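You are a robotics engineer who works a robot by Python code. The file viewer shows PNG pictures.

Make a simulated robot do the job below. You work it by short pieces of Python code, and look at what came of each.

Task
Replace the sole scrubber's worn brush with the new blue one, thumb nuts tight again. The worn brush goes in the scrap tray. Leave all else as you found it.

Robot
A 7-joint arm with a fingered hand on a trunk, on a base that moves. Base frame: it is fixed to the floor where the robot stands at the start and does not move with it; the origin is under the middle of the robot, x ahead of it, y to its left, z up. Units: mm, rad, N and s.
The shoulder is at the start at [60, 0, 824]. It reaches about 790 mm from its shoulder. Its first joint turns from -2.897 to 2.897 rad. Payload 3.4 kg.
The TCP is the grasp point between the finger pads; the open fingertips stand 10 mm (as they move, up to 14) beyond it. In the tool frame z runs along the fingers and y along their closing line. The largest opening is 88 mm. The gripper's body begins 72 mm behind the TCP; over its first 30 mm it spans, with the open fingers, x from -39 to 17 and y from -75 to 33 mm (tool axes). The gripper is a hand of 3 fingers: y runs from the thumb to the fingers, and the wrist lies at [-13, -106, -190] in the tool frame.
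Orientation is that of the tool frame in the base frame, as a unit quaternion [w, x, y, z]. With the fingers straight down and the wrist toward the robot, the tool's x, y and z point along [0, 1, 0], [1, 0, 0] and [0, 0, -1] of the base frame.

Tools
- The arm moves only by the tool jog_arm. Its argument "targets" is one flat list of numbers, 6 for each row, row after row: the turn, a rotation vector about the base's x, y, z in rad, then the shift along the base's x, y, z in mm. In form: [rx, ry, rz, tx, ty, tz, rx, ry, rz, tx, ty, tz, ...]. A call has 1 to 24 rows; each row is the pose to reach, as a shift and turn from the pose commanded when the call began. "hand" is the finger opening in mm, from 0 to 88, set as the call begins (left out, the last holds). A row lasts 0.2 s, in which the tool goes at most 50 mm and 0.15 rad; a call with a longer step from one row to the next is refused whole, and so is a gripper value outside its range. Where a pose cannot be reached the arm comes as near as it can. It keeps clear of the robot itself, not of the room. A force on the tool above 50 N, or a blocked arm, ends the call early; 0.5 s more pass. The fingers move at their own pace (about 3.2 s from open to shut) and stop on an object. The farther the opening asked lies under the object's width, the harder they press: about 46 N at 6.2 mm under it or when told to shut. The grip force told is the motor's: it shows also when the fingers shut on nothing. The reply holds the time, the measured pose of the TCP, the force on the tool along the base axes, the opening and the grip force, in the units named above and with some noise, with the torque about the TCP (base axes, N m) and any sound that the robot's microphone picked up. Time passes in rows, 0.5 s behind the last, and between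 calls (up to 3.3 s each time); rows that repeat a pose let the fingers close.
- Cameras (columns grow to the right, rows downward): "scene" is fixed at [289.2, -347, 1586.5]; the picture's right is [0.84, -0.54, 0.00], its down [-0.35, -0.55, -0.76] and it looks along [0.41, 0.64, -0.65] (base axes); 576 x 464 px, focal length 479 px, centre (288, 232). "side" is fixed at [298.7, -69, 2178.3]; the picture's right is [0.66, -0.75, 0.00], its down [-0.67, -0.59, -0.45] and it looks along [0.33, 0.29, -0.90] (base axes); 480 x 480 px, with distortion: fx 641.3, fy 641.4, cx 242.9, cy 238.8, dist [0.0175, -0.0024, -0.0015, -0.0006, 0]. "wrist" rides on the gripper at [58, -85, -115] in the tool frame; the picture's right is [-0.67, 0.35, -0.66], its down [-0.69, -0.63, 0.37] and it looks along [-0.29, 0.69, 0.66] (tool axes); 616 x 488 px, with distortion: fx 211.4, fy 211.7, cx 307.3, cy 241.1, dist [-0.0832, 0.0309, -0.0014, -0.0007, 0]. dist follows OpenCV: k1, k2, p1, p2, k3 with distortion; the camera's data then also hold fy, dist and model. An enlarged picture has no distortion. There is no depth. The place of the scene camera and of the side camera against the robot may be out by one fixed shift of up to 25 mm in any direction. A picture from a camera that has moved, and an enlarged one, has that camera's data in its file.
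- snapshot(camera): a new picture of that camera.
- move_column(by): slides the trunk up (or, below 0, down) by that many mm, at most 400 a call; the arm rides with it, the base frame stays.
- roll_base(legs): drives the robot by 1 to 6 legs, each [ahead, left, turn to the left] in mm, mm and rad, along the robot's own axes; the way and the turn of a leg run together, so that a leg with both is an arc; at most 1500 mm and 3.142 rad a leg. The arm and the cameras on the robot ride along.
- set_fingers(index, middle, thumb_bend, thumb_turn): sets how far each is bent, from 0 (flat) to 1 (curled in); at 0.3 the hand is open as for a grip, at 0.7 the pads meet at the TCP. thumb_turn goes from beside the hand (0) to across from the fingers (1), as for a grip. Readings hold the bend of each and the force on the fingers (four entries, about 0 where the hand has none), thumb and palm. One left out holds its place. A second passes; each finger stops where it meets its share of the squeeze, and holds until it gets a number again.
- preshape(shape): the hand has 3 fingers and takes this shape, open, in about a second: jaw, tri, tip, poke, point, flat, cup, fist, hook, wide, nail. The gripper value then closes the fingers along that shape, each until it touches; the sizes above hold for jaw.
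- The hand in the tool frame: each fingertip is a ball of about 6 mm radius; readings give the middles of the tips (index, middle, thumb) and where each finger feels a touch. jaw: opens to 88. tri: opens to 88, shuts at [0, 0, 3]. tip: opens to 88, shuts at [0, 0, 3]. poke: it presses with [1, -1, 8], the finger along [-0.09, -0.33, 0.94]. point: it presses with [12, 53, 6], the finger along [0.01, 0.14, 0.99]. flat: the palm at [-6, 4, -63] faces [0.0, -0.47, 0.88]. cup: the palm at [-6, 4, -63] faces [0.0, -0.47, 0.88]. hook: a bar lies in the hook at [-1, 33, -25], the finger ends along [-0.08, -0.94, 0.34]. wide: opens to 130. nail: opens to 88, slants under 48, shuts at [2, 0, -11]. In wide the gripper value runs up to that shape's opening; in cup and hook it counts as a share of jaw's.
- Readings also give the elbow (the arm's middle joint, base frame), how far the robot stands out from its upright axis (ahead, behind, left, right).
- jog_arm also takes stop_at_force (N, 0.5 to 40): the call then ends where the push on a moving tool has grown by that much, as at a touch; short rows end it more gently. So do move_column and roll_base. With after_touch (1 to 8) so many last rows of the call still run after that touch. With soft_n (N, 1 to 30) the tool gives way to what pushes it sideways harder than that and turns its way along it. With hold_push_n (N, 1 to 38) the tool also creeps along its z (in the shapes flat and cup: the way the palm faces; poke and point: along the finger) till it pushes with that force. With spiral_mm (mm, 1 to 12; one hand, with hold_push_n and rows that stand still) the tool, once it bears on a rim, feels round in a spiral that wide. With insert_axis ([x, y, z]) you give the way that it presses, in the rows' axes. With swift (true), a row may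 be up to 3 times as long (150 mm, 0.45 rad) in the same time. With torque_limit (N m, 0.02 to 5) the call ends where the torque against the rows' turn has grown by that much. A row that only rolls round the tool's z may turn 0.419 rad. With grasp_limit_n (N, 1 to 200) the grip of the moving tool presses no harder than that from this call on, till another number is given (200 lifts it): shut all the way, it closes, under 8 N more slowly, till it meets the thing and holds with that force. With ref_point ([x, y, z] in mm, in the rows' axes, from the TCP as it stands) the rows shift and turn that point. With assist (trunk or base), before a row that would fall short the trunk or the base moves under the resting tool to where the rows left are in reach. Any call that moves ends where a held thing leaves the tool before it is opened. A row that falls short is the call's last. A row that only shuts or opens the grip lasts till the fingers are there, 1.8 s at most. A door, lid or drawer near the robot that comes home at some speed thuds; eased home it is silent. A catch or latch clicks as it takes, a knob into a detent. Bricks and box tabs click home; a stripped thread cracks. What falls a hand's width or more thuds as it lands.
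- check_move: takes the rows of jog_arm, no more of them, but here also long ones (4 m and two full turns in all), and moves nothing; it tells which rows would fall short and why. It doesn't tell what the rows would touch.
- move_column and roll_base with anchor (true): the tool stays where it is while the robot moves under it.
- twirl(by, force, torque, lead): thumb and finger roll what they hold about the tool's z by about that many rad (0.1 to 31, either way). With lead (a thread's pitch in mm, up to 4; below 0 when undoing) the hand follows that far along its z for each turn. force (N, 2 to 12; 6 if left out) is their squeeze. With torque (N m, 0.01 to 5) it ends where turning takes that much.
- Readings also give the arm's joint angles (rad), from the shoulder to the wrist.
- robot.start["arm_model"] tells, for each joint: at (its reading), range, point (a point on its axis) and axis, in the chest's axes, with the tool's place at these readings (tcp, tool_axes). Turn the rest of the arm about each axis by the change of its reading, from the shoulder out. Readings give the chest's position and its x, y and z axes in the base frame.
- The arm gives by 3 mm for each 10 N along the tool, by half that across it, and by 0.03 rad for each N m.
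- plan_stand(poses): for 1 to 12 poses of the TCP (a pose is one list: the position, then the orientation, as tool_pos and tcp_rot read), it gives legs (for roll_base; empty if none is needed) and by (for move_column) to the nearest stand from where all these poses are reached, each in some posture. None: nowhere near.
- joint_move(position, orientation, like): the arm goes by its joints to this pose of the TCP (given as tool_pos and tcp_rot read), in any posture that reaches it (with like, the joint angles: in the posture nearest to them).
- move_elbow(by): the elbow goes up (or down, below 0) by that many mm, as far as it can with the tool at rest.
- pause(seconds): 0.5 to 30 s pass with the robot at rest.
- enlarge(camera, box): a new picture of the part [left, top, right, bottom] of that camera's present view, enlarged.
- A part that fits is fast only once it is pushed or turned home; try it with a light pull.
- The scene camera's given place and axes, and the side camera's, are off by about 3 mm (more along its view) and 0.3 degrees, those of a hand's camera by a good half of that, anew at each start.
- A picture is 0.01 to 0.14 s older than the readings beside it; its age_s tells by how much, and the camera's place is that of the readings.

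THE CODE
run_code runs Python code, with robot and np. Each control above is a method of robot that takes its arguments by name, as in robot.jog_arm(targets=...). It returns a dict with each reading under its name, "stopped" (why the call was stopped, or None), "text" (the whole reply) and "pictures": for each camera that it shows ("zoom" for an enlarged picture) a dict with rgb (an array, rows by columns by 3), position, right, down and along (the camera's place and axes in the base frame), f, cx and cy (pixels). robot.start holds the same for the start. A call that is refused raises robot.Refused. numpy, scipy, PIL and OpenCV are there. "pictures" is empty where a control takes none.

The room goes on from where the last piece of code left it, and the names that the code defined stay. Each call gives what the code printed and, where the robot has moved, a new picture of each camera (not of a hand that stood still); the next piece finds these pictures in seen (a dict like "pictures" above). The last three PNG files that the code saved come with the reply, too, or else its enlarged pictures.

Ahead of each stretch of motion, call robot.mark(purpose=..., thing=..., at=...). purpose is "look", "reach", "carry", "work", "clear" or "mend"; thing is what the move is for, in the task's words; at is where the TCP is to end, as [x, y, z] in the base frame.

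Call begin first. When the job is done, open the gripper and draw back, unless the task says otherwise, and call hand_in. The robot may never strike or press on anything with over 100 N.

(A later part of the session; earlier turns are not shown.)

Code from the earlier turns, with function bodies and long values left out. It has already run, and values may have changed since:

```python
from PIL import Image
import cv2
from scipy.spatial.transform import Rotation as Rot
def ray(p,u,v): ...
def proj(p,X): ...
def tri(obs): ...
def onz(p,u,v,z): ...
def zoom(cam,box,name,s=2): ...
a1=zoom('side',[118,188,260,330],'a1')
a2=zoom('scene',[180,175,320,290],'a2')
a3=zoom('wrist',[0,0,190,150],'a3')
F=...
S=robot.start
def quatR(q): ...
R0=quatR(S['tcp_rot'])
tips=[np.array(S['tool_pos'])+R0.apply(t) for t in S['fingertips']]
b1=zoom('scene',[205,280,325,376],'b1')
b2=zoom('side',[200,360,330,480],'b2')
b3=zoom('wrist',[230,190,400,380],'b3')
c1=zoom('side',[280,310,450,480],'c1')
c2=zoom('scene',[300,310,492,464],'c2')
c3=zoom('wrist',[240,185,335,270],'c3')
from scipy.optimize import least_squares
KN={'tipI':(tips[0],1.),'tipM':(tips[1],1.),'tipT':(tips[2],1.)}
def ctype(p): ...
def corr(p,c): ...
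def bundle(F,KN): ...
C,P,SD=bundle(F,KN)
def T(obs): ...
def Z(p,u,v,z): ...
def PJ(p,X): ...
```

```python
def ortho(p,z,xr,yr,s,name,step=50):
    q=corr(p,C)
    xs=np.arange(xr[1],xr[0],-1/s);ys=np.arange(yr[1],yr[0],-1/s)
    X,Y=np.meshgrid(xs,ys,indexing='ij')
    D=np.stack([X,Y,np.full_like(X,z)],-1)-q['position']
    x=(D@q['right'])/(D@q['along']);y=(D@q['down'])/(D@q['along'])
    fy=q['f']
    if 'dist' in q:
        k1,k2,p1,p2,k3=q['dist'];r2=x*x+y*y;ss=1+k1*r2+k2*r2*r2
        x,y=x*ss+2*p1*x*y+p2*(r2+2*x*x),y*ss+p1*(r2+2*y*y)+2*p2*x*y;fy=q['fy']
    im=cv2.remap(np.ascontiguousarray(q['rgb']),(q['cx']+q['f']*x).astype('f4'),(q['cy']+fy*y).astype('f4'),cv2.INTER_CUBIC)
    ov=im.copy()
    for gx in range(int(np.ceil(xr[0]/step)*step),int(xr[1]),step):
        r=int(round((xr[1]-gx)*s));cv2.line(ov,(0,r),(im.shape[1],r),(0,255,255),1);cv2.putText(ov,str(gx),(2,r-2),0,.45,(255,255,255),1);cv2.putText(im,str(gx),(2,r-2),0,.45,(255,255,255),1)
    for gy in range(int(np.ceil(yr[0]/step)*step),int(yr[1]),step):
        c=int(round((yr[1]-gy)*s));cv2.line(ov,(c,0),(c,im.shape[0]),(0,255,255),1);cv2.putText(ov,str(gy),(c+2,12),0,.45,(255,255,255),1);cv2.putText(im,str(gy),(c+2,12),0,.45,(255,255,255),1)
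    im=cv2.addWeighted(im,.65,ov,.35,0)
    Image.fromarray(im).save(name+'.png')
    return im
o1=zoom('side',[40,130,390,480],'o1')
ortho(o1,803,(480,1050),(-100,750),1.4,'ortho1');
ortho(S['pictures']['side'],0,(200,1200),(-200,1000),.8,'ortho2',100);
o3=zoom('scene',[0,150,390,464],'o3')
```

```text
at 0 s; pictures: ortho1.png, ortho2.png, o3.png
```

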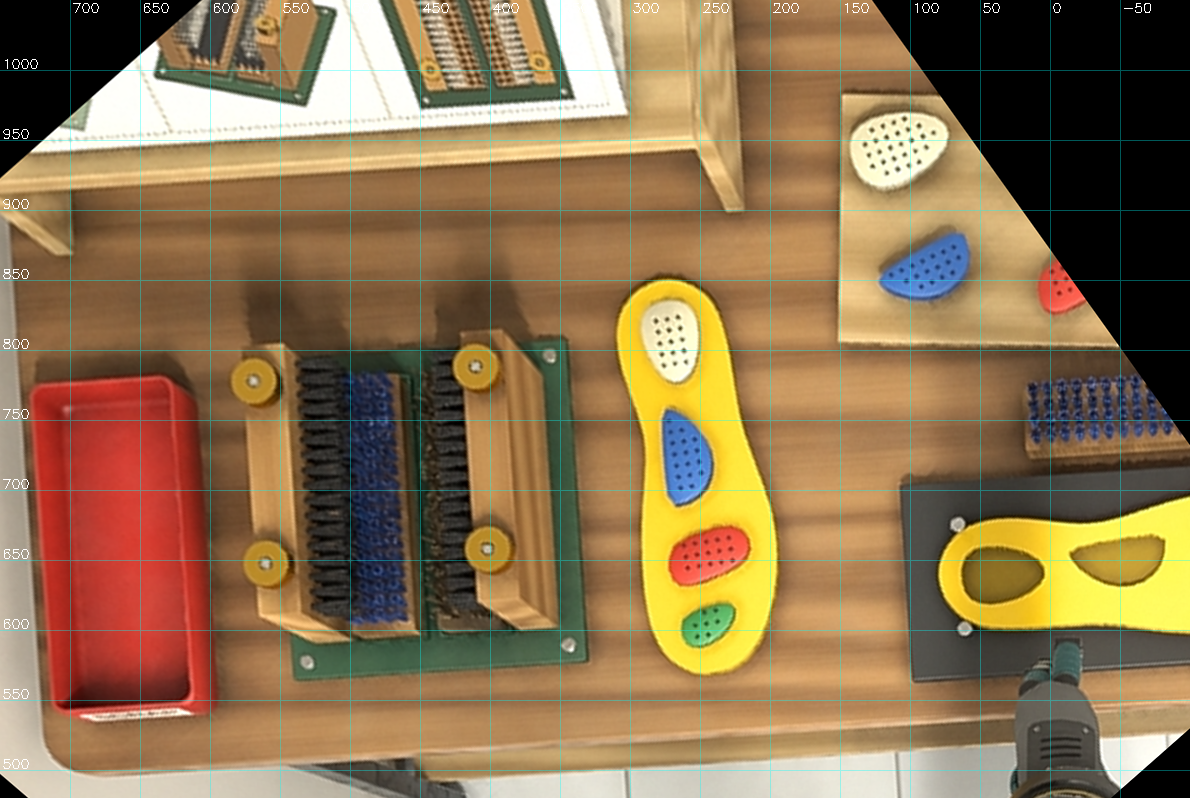

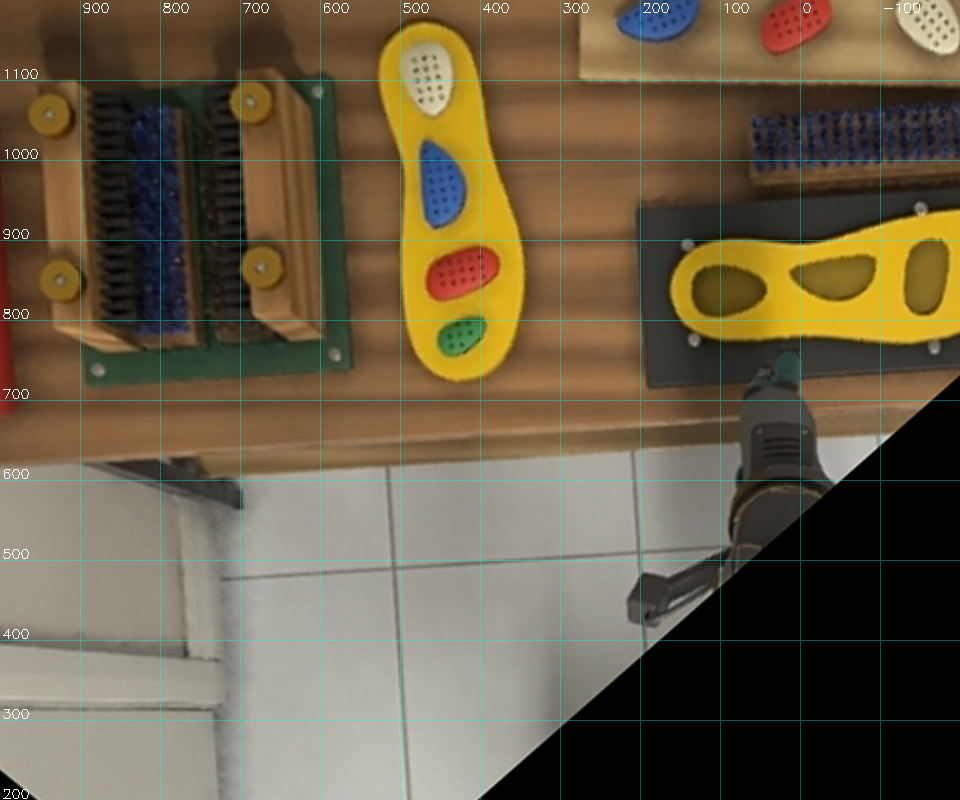

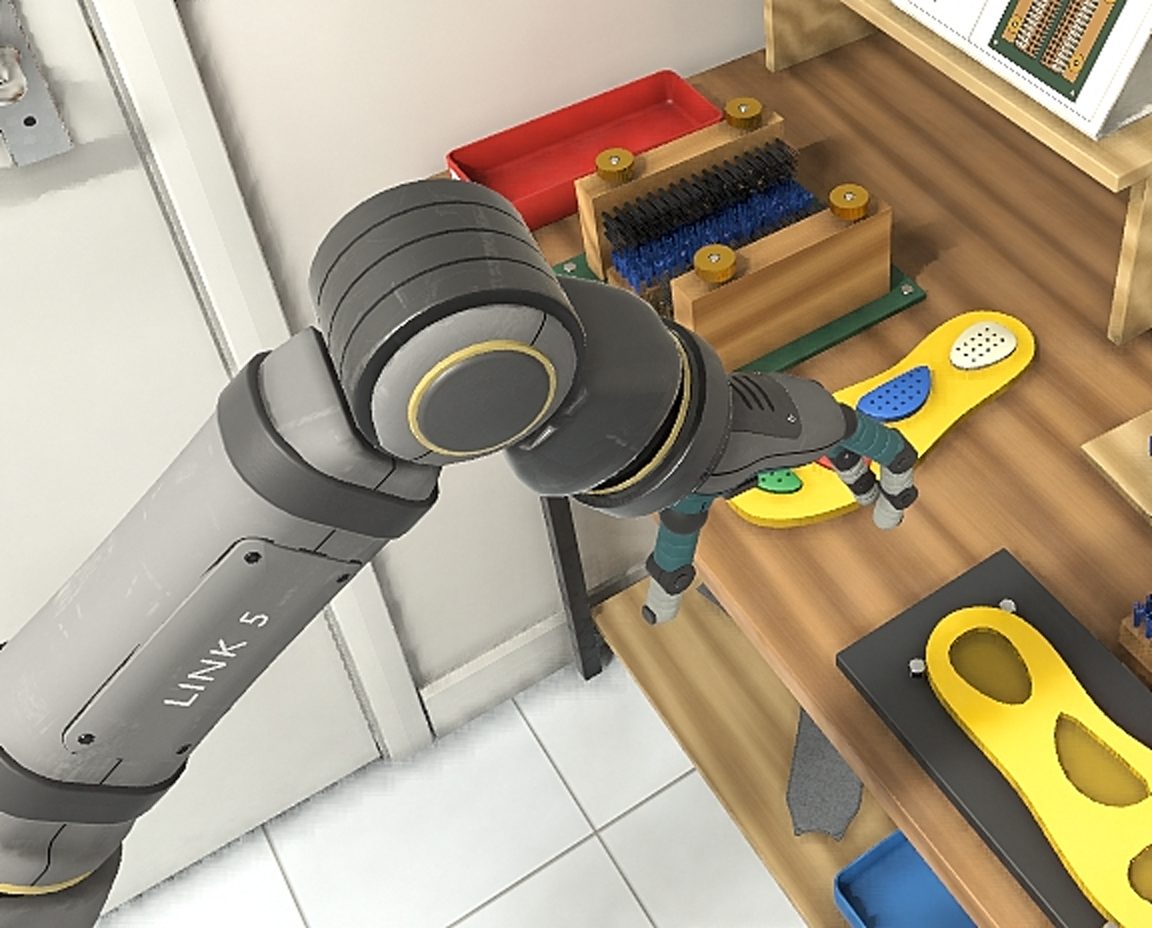

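```python
AM=S['arm_model'];q0=np.array(AM['at']);PT=np.array(AM['point']);AX=np.array(AM['axis']);RG=np.array(AM['range'])
TA=np.array(AM['tool_axes']).T
def fk(q):
    R=np.eye(3);t=np.zeros(3);pts=[]
    for i in range(7):
        pts.append(R@PT[i]+t)
        Ri=Rot.from_rotvec(AX[i]/np.linalg.norm(AX[i])*(q[i]-q0[i])).as_matrix()
        t=t+R@(PT[i]-Ri@PT[i]);R=R@Ri
    return R@np.array(AM['tcp'])+t,R@TA,np.array(pts)
RD=Rot.from_matrix(np.array([[0,1,0],[1,0,0],[0,0,-1.]]).T)
def down(psi): return Rot.from_rotvec([0,0,np.radians(psi)])*RD
def wq(R):
    q=R.as_quat();return [float(q[3]),float(q[0]),float(q[1]),float(q[2])]
def ik(p,R,chest,qi,head=0):
    H=Rot.from_rotvec([0,0,head]).inv()
    p=H.apply(np.array(p,float)-chest);R=H*R
    def res(q):
        a,b,_=fk(q)
        return np.concatenate([a-p,300*(Rot.from_matrix(b)*R.inv()).as_rotvec(),1.0*(q-RG.mean(1))/(RG[:,1]-RG[:,0])*[1,1,3,1,1,2,1]])
    s=least_squares(res,np.clip(qi,RG[:,0]+.01,RG[:,1]-.01),bounds=(RG[:,0],RG[:,1]))
    return s.x,np.linalg.norm(s.fun[:6])
poses={'A':([629,364,908],20),'B':([749,372,908],20),'A90':([629,364,908],94),'B90':([749,372,908],94),'side':([689,368,890],94),'sideUp':([689,368,1010],94),'sideDn':([680,140,885],94),'worn':([687,403,825],94),'tray':([655,655,825],94),'trayUp':([655,655,950],94),'new':([750,-73,815],4),'nutp':([760,70,812],0)}
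for ch in ([220,240,950],[220,240,1050],[200,220,1000]):
    print(ch)
    for n,(p,psi) in poses.items():
        q,e=ik(p,down(psi),np.array(ch),q0)
        print('  ',n,q.round(2),round(e,1),(fk(q)[2][3]+ch).round())
w=S['pictures']['wrist']
for z in (50,150,250): print(Z(w,127,428,z),Z(w,100,485,z),Z(w,20,385,z))
print(robot.plan_stand(poses=[list(map(float,p))+wq(down(psi)) for p,psi in poses.values()]))
```

```text
[220, 240, 950]
   A [-0.28 -0.23  0.01  2.28  0.08  0.44 -0.12] 0.0 [ 255.  233. 1212.]
   B [-0.19  0.21  0.04  1.8   0.14  0.5  -0.23] 0.0 [ 365.  257. 1198.]
   A90 [ 0.03  0.16  0.09  1.86  0.68  1.22 -1.86] 0.0 [ 355.  240. 1202.]
   B90 [ 0.08  0.63  0.22  1.2   0.53  1.34 -1.68] 0.0 [ 461.  232. 1140.]
   side [ 0.1   0.4   0.19  1.6   0.62  1.21 -1.81] 0.0 [ 413.  233. 1177.]
   sideUp [ 0.07  0.33  0.17  1.3   0.59  1.51 -1.59] 0.0 [ 398.  237. 1185.]
   sideDn [ 0.59  0.55  0.19  1.39  0.46  1.53 -2.15] 0.0 [ 422.  153. 1154.]
   worn [ 0.04  0.51  0.22  1.67  0.64  1.02 -1.85] 0.0 [ 437.  240. 1161.]
   tray [-0.53  0.78  0.22  1.23  0.51  0.83 -1.28] 0.0 [ 455.  350. 1112.]
   trayUp [-0.57  0.68  0.18  0.98  0.45  1.13 -1.07] 0.0 [ 437.  347. 1131.]
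   new [ 0.84  0.75  0.15  1.3   0.57  0.71 -1.18] 0.0 [ 420.   93. 1117.]
   nutp [ 0.55  0.48  0.12  1.76  0.61  0.38 -0.97] 0.0 [ 410.  164. 1166.]
[220, 240, 1050]
   A [-0.26  0.01  0.03  2.42  0.46  0.08 -0.51] 0.0 [ 315.  250. 1310.]
   B [-0.14  0.38  0.09  1.92  0.23  0.21 -0.34] 0.0 [ 407.  261. 1279.]
   A90 [ 0.11  0.34  0.18  1.98  0.73  0.97 -2.05] 0.0 [ 400.  233. 1284.]
   B90 [ 0.1   0.76  0.24  1.34  0.54  1.12 -1.82] 0.0 [ 483.  227. 1217.]
   side [ 0.14  0.58  0.24  1.7   0.63  0.99 -1.96] 0.0 [ 450.  224. 1250.]
   sideUp [ 0.09  0.38  0.18  1.56  0.61  1.26 -1.77] 0.0 [ 408.  234. 1280.]
   sideDn [ 0.61  0.71  0.21  1.49  0.44  1.31 -2.26] 0.0 [ 445.  134. 1226.]
   worn [ 0.09  0.74  0.28  1.69  0.65  0.81 -2.  ] 0.0 [ 481.  231. 1220.]
   tray [-0.51  0.97  0.26  1.25  0.56  0.65 -1.43] 0.0 [ 481.  360. 1169.]
   trayUp [-0.54  0.75  0.21  1.2   0.5   0.88 -1.24] 0.0 [ 450.  349. 1219.]
   new [ 0.87  0.96  0.2   1.31  0.65  0.53 -1.37] 0.0 [ 435.   67. 1173.]
   nutp [ 0.81  0.77  0.43  1.76  0.36  0.11 -0.92] 0.0 [ 431.  102. 1216.]
[200, 220, 1000]
   A [-0.31 -0.04  0.03  2.27  0.03  0.26 -0.03] 0.0 [ 283.  228. 1262.]
   B [-0.22  0.36  0.04  1.76  0.11  0.38 -0.18] 0.0 [ 382.  248. 1231.]
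   A90 [ 0.04  0.31  0.16  1.84  0.69  1.08 -1.89] 0.0 [ 372.  220. 1238.]
   B90 [ 0.04  0.78  0.22  1.13  0.52  1.26 -1.68] 0.0 [ 467.  219. 1162.]
   side [ 0.07  0.56  0.22  1.55  0.6   1.1  -1.82] 0.0 [ 426.  215. 1204.]
   sideUp [ 0.04  0.43  0.19  1.33  0.58  1.38 -1.62] 0.0 [ 400.  220. 1223.]
   sideDn [ 0.54  0.66  0.21  1.4   0.46  1.41 -2.15] 0.0 [ 423.  130. 1185.]
   worn [ 0.02  0.69  0.26  1.57  0.62  0.92 -1.85] 0.0 [ 452.  224. 1180.]
   tray [-0.56  0.99  0.21  1.04  0.49  0.82 -1.28] 0.0 [ 456.  351. 1116.]
   trayUp [-0.59  0.85  0.18  0.86  0.44  1.09 -1.09] 0.0 [ 438.  346. 1146.]
   new [ 0.79  0.85  0.17  1.31  0.59  0.59 -1.21] 0.0 [ 418.   68. 1146.]
   nutp [ 0.55  0.63  0.2   1.72  0.59  0.25 -0.96] 0.0 [ 417.  131. 1192.]
[ 225.5 -200.6   50. ] [ 110.8 -247.3   50. ] [232.  144.3  50. ]
[ 238.7 -180.1  150. ] [ 133.8 -222.7  150. ] [244.7 135.5 150. ]
[ 251.9 -159.5  250. ] [ 156.8 -198.2  250. ] [257.3 126.7 250. ]
{'stopped': None, 'text': 'legs: [[300.0, 225.0, 0.0]]\nby: 100.0', 'legs': [[300.0, 225.0, 0.0]], 'by': 100.0, 'pictures': {}}
at 0 s; pictures: scene, wrist, side
```

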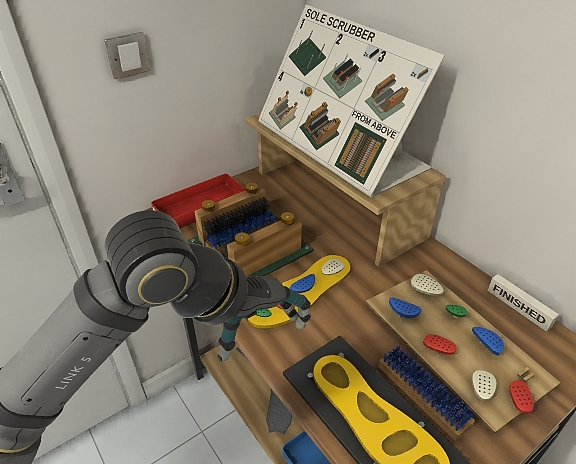

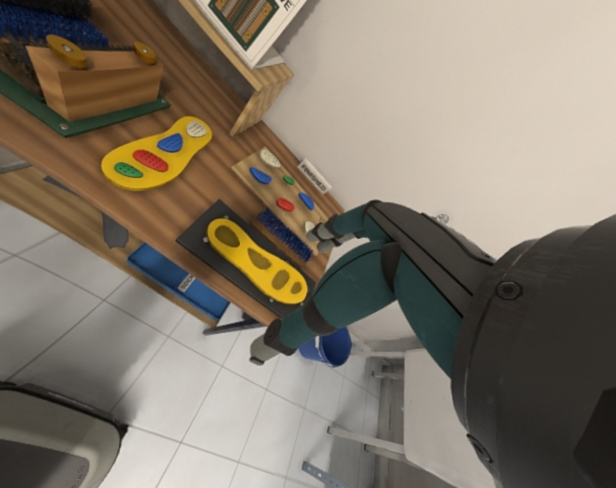

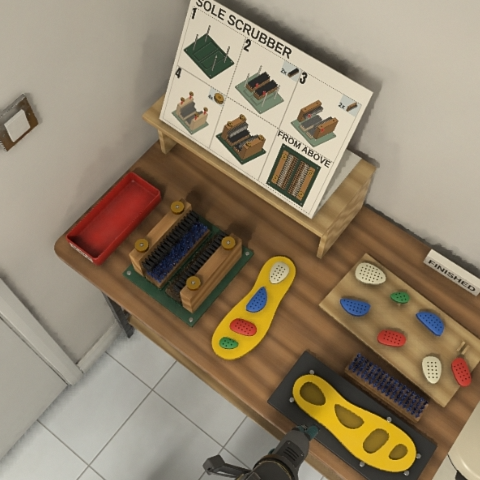

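```python
LOG=[]
def show(r,full=False):
    global last
    last=r;LOG.append({k:v for k,v in r.items() if k!='pictures'})
    if full: print(r['text']);return r
    R=quatR(r['tcp_rot']);y=R.apply([0,1,0]);z=R.apply([0,0,1])
    print('t',r['t'],'pos',r['tool_pos'],'psi %.1f'%np.degrees(np.arctan2(y[1],y[0])),'z',z.round(3),'F',r['force'],'M',r['moment'],'w',r['grip_width'],'gf',r['gripper_force'],'stop',r['stopped'])
    print('   tips',r['fingertips'],'ff',r['finger forces'],{k:v for k,v in r.items() if k not in S})
    return r
robot.mark(purpose='reach',thing='near thumb nut',at=[684,223,1219])
show(robot.roll_base(legs=[[220,240,0]]),True)
w1=robot.snapshot(camera='wrist')['pictures']['wrist']
show(robot.move_column(by=100),True);
```

```text
t: 2.2
tool_pos: [688.6, 220.2, 1108.8]
tcp_rot: [0.002, 0.706, 0.708, 0.0]
force: [0.1, -0.7, 0.0]
moment: [0.0, -0.03, 0.08]
grip_width: 87.6
gripper_force: 0.0
shape: jaw
bend: [0.3, 0.3, 0.3, 0.97]
finger forces: [0.1, 0.0, 0.0, 0.0, 0.0, 0.1]
fingertips: [[5.3, 48.6, 2.2], [-9.2, 50.8, 2.8], [0.0, -50.6, 1.4]]
joint angles: [0.045, 0.201, -0.082, 0.672, 0.087, 1.627, -0.086]
elbow: [369.8, 230.5, 1070.3]
trunk travel left (down, up): [-297.0, 293.0]
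robot x, y, heading: [221.4, 235.1, 0.002]
stands out: [529.0, 271.0, 273.0, 273.0]
chest position: [223.3, 237.3, 823.6]
chest axes: [[1.0, 0.0016, 0.0006], [-0.0016, 1.0, -0.0003], [-0.0006, 0.0003, 1.0]]
t: 4.0
tool_pos: [687.4, 220.3, 1207.9]
tcp_rot: [0.002, 0.706, 0.708, -0.001]
force: [-0.2, -0.1, -1.5]
moment: [-0.03, 0.04, 0.03]
grip_width: 87.6
gripper_force: 0.1
shape: jaw
bend: [0.3, 0.3, 0.3, 0.97]
finger forces: [0.0, 0.0, 0.0, 0.0, 0.0, 0.0]
fingertips: [[5.3, 48.6, 2.2], [-9.2, 50.8, 2.8], [0.0, -50.6, 1.4]]
joint angles: [0.033, 0.199, -0.099, 0.675, 0.094, 1.625, -0.087]
elbow: [368.4, 232.0, 1174.8]
trunk travel left (down, up): [-397.0, 193.0]
robot x, y, heading: [221.2, 234.9, 0.002]
stands out: [529.0, 271.0, 273.0, 273.0]
chest position: [222.2, 235.9, 924.3]
chest axes: [[1.0, 0.0016, 0.0004], [-0.0016, 1.0, -0.0005], [-0.0004, 0.0005, 1.0]]
at 4 s; pictures: scene, wrist, side
```

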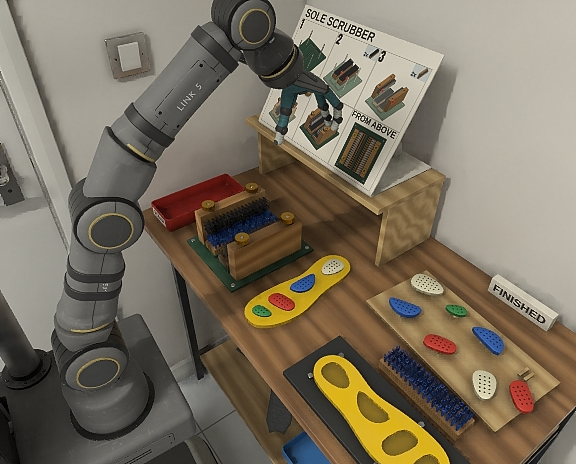

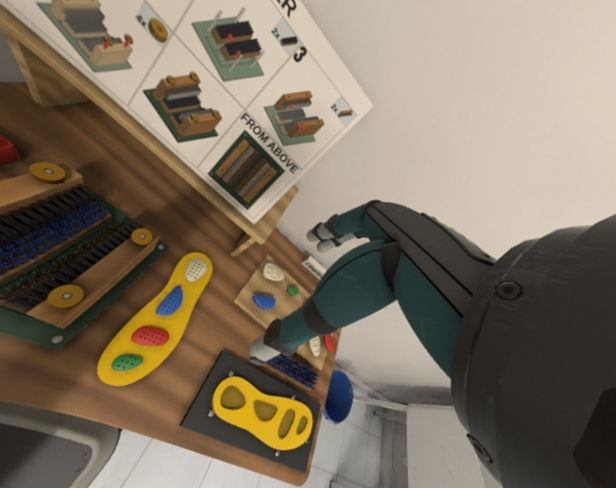

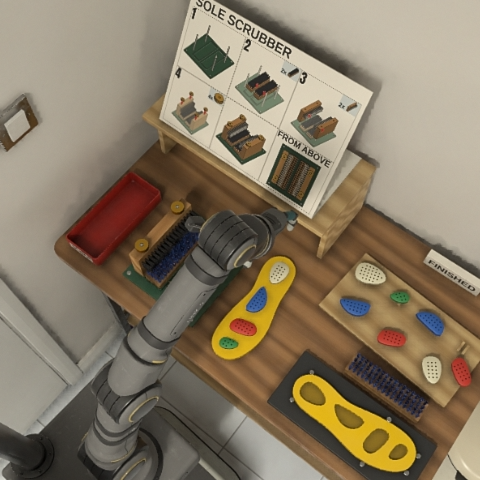

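```python
d1=zoom('wrist',[0,150,240,360],'d1')
d2=zoom('scene',[185,200,290,295],'d2')
d3=zoom('scene',[260,75,356,155],'d3')
def tipsW(r): return [np.array(r['tool_pos'])+quatR(r['tcp_rot']).apply(t) for t in r['fingertips']]
tips2=tipsW(last)
for t in tips2: print(PJ(d3,t))
for n in ['nutA','nutB','nutD','scr_no','scr_fo']: print(n,PJ(d1,P[n]),PJ(d2,P[n]))
```

```text
[817.696 576.883]
[892.445 617.578]
[240.099 779.469]
nutA [345.731 679.883] [618.82 360.58]
nutB [705.4   401.324] [1063.289  157.407]
nutD [268.352 103.545] [ 714.578 -135.279]
scr_no [309.104 877.873] [532.428 828.787]
scr_fo [796.382 449.392] [1254.848  464.256]
at 4 s; pictures: d1.png, d2.png, d3.png
```

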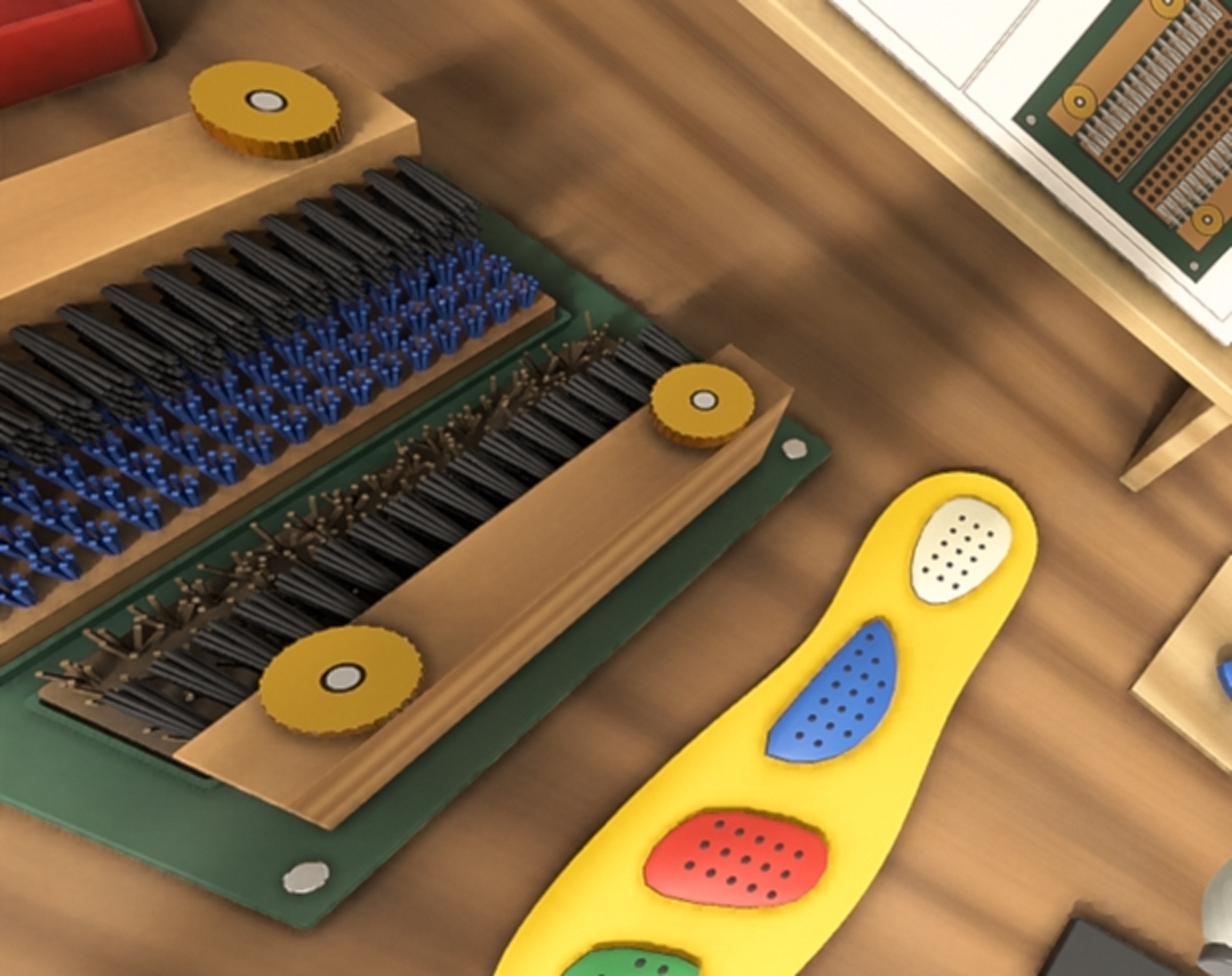

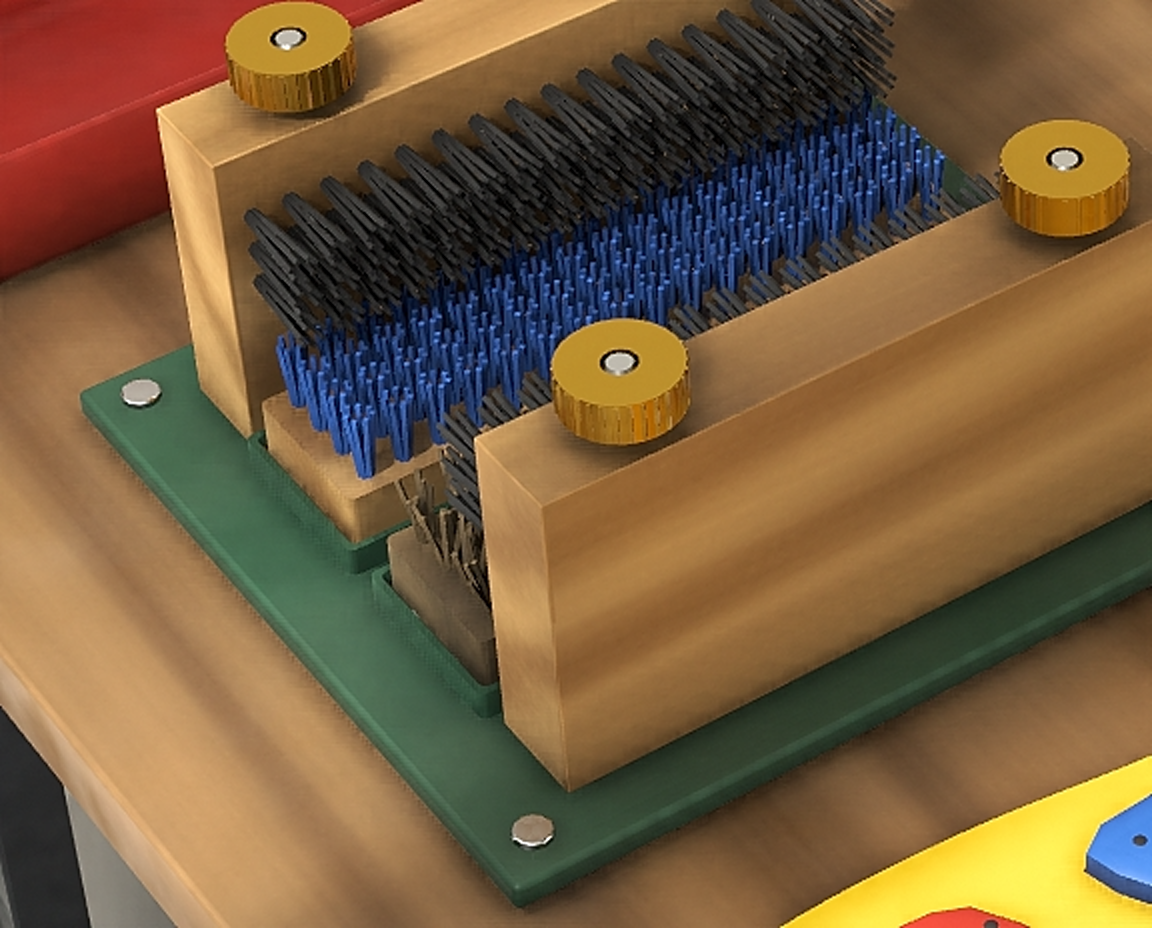

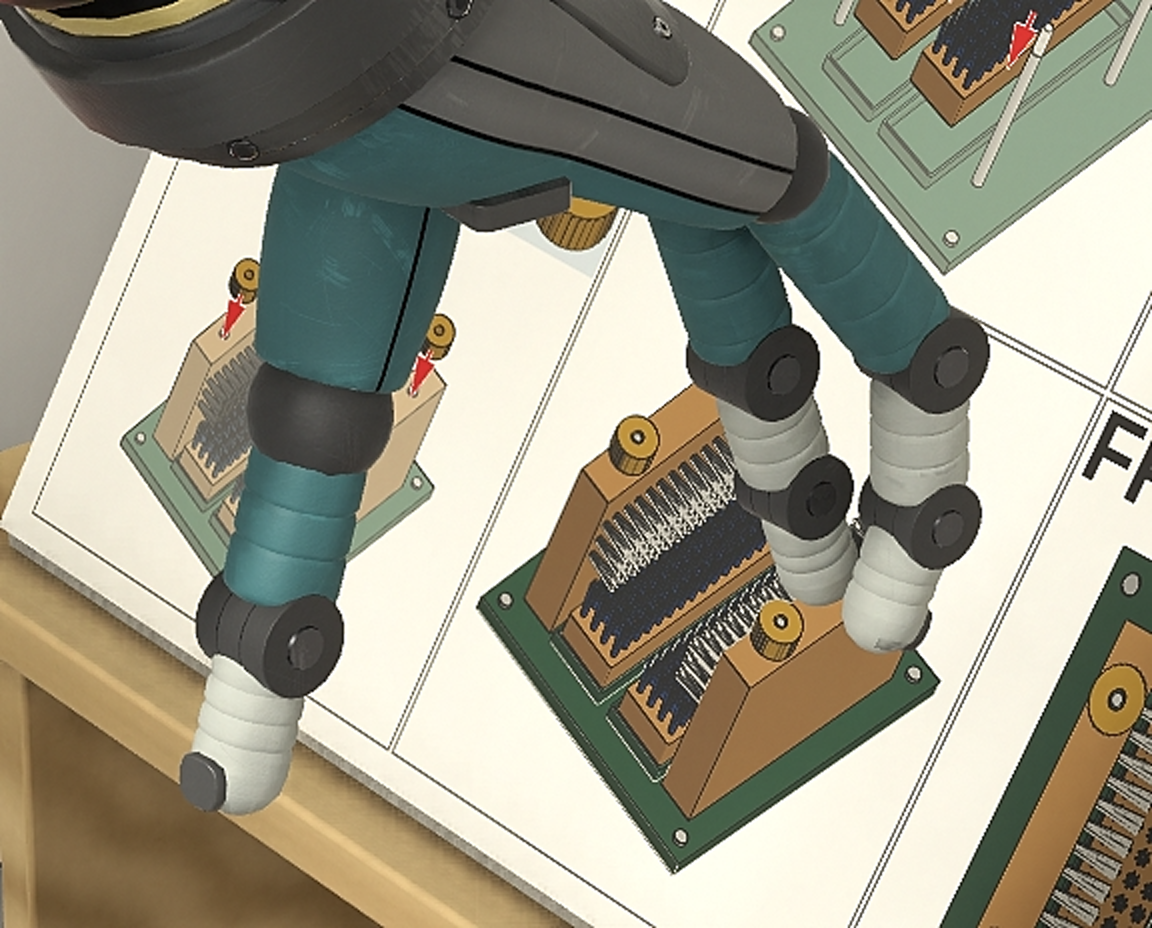

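```python
F['nutA']+=[(d1,343,678)];F['nutB']+=[(d1,704,400)];F['nutD']+=[(d1,266,101)]
F['scr_no']+=[(d1,306,877),(d2,532,829)];F['scr_fo']+=[(d1,794,448)]
F['top_ni']+=[(d1,172,756)];F['top_fo']+=[(d1,794,389)];F['bot_no']+=[(d1,329,829),(d2,568,792)];F['Ltop_fi']+=[(d1,416,120)]
F['top_fi']=[(d1,730,344),(a1,769,302)]
for n,t,uv in zip(['tipI2','tipM2','tipT2'],tips2,[(815,567),(884,612),(241,769)]):
    F[n]=[(d3,*uv)];KN[n]=(t,1.)
C,P,SD=bundle(F,KN)
for n in P: print(n,P[n].round(1),SD[n].round(1))
def cur(): return np.array(last['tool_pos'],float),quatR(last['tcp_rot'])
def path_rows(wps,step=40,rstep=.13,start=None,blend=25,ease=True):
    p0,R0=start if start is not None else cur()
    ps=[p0];Rs=[R0]
    for p,R in wps:
        ps.append(np.array(p,float));Rs.append(Rs[-1] if R is None else (down(R) if np.isscalar(R) else R))
    V=np.array([np.concatenate([(R*R0.inv()).as_rotvec(),p-p0]) for p,R in zip(ps,Rs)])
    pts=[V[0]]
    for i in range(1,len(V)-1):
        la=np.linalg.norm(V[i,3:]-V[i-1,3:]);lb=np.linalg.norm(V[i+1,3:]-V[i,3:])
        a=V[i]+(V[i-1]-V[i])*min(.5,blend/max(la,1e-6));b=V[i]+(V[i+1]-V[i])*min(.5,blend/max(lb,1e-6))
        for t in np.linspace(0,1,9): pts.append((1-t)**2*a+2*t*(1-t)*V[i]+t*t*b)
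    pts.append(V[-1]);pts=np.array(pts)
    d=np.diff(pts,axis=0)
    c=np.concatenate([[0],np.cumsum(np.maximum(np.linalg.norm(d[:,3:],axis=1)/step,np.linalg.norm(d[:,:3],axis=1)/rstep)+1e-9)])
    n=1
    while True:
        w=np.array([min(1,(i+1)/2.2,(n-i)/2.6) if ease else 1 for i in range(n)])
        if w.sum()>=c[-1]: break
        n+=1
    s=np.cumsum(w)/w.sum()*c[-1]
    return np.stack([np.interp(s,c,pts[:,k]) for k in range(6)],1)
def go(wps,step=40,rstep=.13,start=None,blend=25,hold=0,ease=True,**kw):
    rows=path_rows(wps,step,rstep,start,blend,ease)
    if hold: rows=np.vstack([rows]+[rows[-1:]]*hold)
    assert len(rows)<=24,len(rows)
    return show(robot.jog_arm(targets=[float(x) for x in rows.ravel()],**kw))
def chk(wps,**kw):
    rows=path_rows(wps,**kw);print(len(rows),robot.check_move(targets=[float(x) for x in rows.ravel()])['text'])
def rel(rows,**kw):
    rows=[([0,0,0]+list(r) if len(r)==3 else list(r)) for r in rows]
    return show(robot.jog_arm(targets=[float(x) for r in rows for x in r],**kw))
A=P['nutA'].copy()
tgt=[A[0],A[1],945]
chk([([A[0],A[1],1000],20),(tgt,20)],blend=50)
robot.mark(purpose='reach',thing='near thumb nut',at=[float(A[0]),float(A[1]),906])
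show(robot.preshape(shape='tip'))
go([([A[0],A[1],1000],20),(tgt,20)],blend=50,hand=48);
```

```text
cost 20.88344754086061 94
[  5.457   8.098 -10.202  -0.03    0.654   3.402   0.007   0.001  -0.001
   0.022  -0.39   -2.644   0.003   0.001  -0.003  -0.441   0.301   1.553
  -0.     -0.001  -0.003]
nutA [629.8 364.2 913.3] [0.9 0.8 0.9]
nutB [749.4 372.2 913.5] [0.9 0.8 1. ]
nutC [620.  510.  913.3] [1.1 1.1 1.4]
nutD [740.  518.  913.2] [1.  1.  1.5]
top_ni [599.2 375.8 897. ] [0.9 0.8 0.9]
top_no [601.7 348.5 896.4] [1.  0.9 1.1]
top_fo [780.4 360.7 896.7] [0.9 0.8 1. ]
bot_no [601.3 348.9 809.1] [1.  0.9 0.9]
bot_fo [780.5 360.2 810.5] [1.1 1.  1.2]
scr_fo [794.2 355.5 810.3] [1.  0.9 1.1]
scr_no [588.5 341.7 810.2] [1.  0.9 0.9]
scr_nl [576.1 527.  810.4] [1.2 1.2 1.6]
Ltop_no [589.5 521.8 896.3] [1.1 1.1 1.5]
Ltop_ni [592.2 495.6 895.2] [1.1 1.1 1.4]
Ltop_fi [770.8 506.  897.1] [1.  1.  1.5]
pin1 [671.7  64.  819.5] [0.9 0.9 1.3]
pin2 [598.3  59.1 819.4] [0.9 0.9 1.3]
pin3 [ 700.6 -116.9  819.5] [0.9 0.9 1.3]
mat1 [701.4 105.2 812. ] [1.  0.9 1.3]
red1 [847.4  -2.6 826.2] [1.  0.9 1.3]
red2 [842.9 -37.9 826.1] [1.  0.9 1.4]
wh1 [ 850.7 -109.1  826.1] [1.1 0.9 1.4]
ins1 [650.8 -14.8 822.5] [0.9 0.9 1.3]
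tipI [ 512.4  -11.5 1106.5] [0.7 0.7 0.8]
tipM [ 513.8  -26.1 1105.7] [0.7 0.7 0.8]
tipT [ 413.7  -17.1 1107.2] [0.7 0.7 0.8]
top_fi [777.5 387.3 899. ] [2.2 1.6 5. ]
tipI2 [ 735.9  226.1 1206.2] [0.8 0.9 0.8]
tipM2 [ 737.8  211.7 1205.4] [0.8 0.9 0.8]
tipT2 [ 637.   220.3 1206.8] [0.8 0.9 0.8]
10 every row is in reach
fingertips at the last pose, as now bent (base frame): [[675.0, 386.0, 944.0], [681.0, 373.0, 943.0], [584.0, 347.0, 945.0]]
t 4.9 pos [687.4, 220.4, 1208.3] psi 0.2 z [ 0.003 -0.003 -1.   ] F [0.1, 0.2, 0.1] M [0.02, 0.04, -0.01] w 85.8 gf 0.0 stop None
   tips [[0.1, 48.3, 1.8], [-8.5, -1.3, -36.3], [0.0, -50.6, 1.4]] ff [0.0, 0.1, 0.0, 0.0, 0.0, 0.1] {}
t 8.3 pos [632.0, 364.0, 947.9] psi 20.0 z [-0.004 -0.002 -1.   ] F [-0.6, 0.0, 0.5] M [0.01, -0.01, 0.0] w 49.9 gf 0.0 stop None
   tips [[-0.4, 29.4, 4.2], [-8.5, -2.7, -40.3], [0.6, -30.3, 3.5]] ff [0.1, 0.1, 0.0, 0.0, 0.0, 0.1] {"joints allow a turn about the tool's z of": [2.269, -2.443]}
at 8 s; pictures: scene, wrist, side
```

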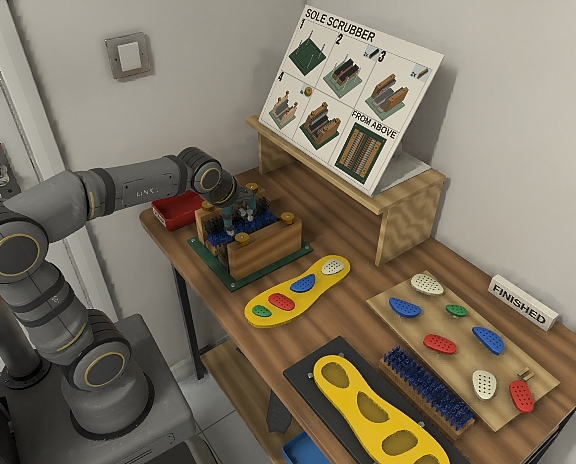

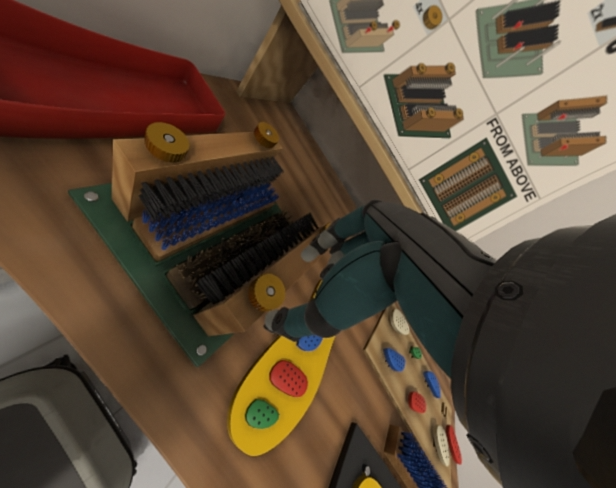

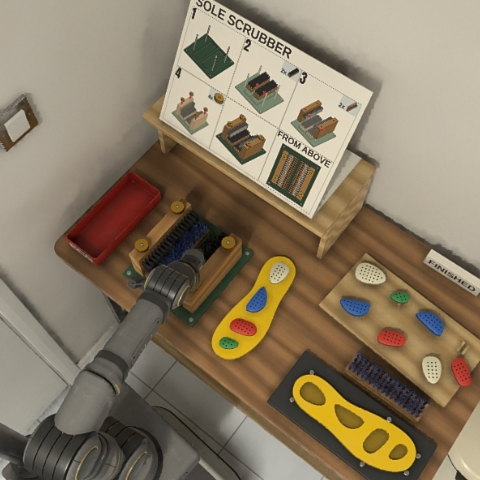

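```python
print(last['text'])
r=robot.snapshot(camera='wrist');print(r['text'],r.keys())
e1=zoom('wrist',[150,200,350,370],'e1')
e2=zoom('scene',[195,185,291,265],'e2')
e3=zoom('wrist',[60,100,300,290],'e3')
print(e1['position'],seen['wrist']['position'])
tips3=tipsW(last)
for t in tips3: print(PJ(e1,t),PJ(e2,t))
for n in ['nutA','nutC','nutD','scr_no','scr_nl','top_ni','top_no']: print(n,PJ(e1,P[n]),PJ(e2,P[n]),PJ(e3,P[n]))
```

```text
t: 8.3
tool_pos: [632.0, 364.0, 947.9]
tcp_rot: [-0.001, 0.574, 0.819, -0.002]
force: [-0.6, 0.0, 0.5]
moment: [0.01, -0.01, 0.0]
grip_width: 49.9
gripper_force: 0.0
shape: tip
bend: [0.48, 0.93, 0.46, 1.0]
finger forces: [0.1, 0.1, 0.0, 0.0, 0.0, 0.1]
fingertips: [[-0.4, 29.4, 4.2], [-8.5, -2.7, -40.3], [0.6, -30.3, 3.5]]
joint angles: [-0.178, -0.297, 0.099, 2.122, 0.106, 0.675, -0.122]
elbow: [239.5, 232.8, 1180.9]
joints allow a turn about the tool's z of: [2.269, -2.443]
trunk travel left (down, up): [-397.0, 193.0]
robot x, y, heading: [221.2, 234.9, 0.002]
stands out: [452.0, 271.0, 273.0, 273.0]
chest position: [221.9, 236.0, 924.3]
chest axes: [[1.0, 0.0016, 0.0006], [-0.0016, 1.0, -0.0006], [-0.0006, 0.0006, 1.0]]
taken dict_keys(['stopped', 'text', 'taken', 'pictures'])
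[ 531.   389.2 1062.9] [ 531.   389.2 1062.9]
[963.666 297.687] [672.877 390.046]
[1184.807  412.3  ] [575.312 296.366]
[783.798 637.476] [446.327 550.976]
nutA [751.047 497.371] [563.081 602.177] [1092.115  955.922]
nutC [ 166.31  -360.599] [169.388 217.331] [571.018 191.33 ]
nutD [ 737.991 -378.233] [677.024  13.304] [1080.48   175.614]
scr_no [353.184 838.254] [ 460.107 1158.7  ] [ 737.553 1259.705]
scr_nl [-287.169  -30.553] [ -4.425 638.485] [166.894 485.455]
top_ni [492.812 566.774] [391.137 693.298] [ 861.985 1017.772]
top_no [606.467 721.112] [473.104 775.068] [ 963.27  1155.312]
at 8 s; pictures: e1.png, e2.png, e3.png
```

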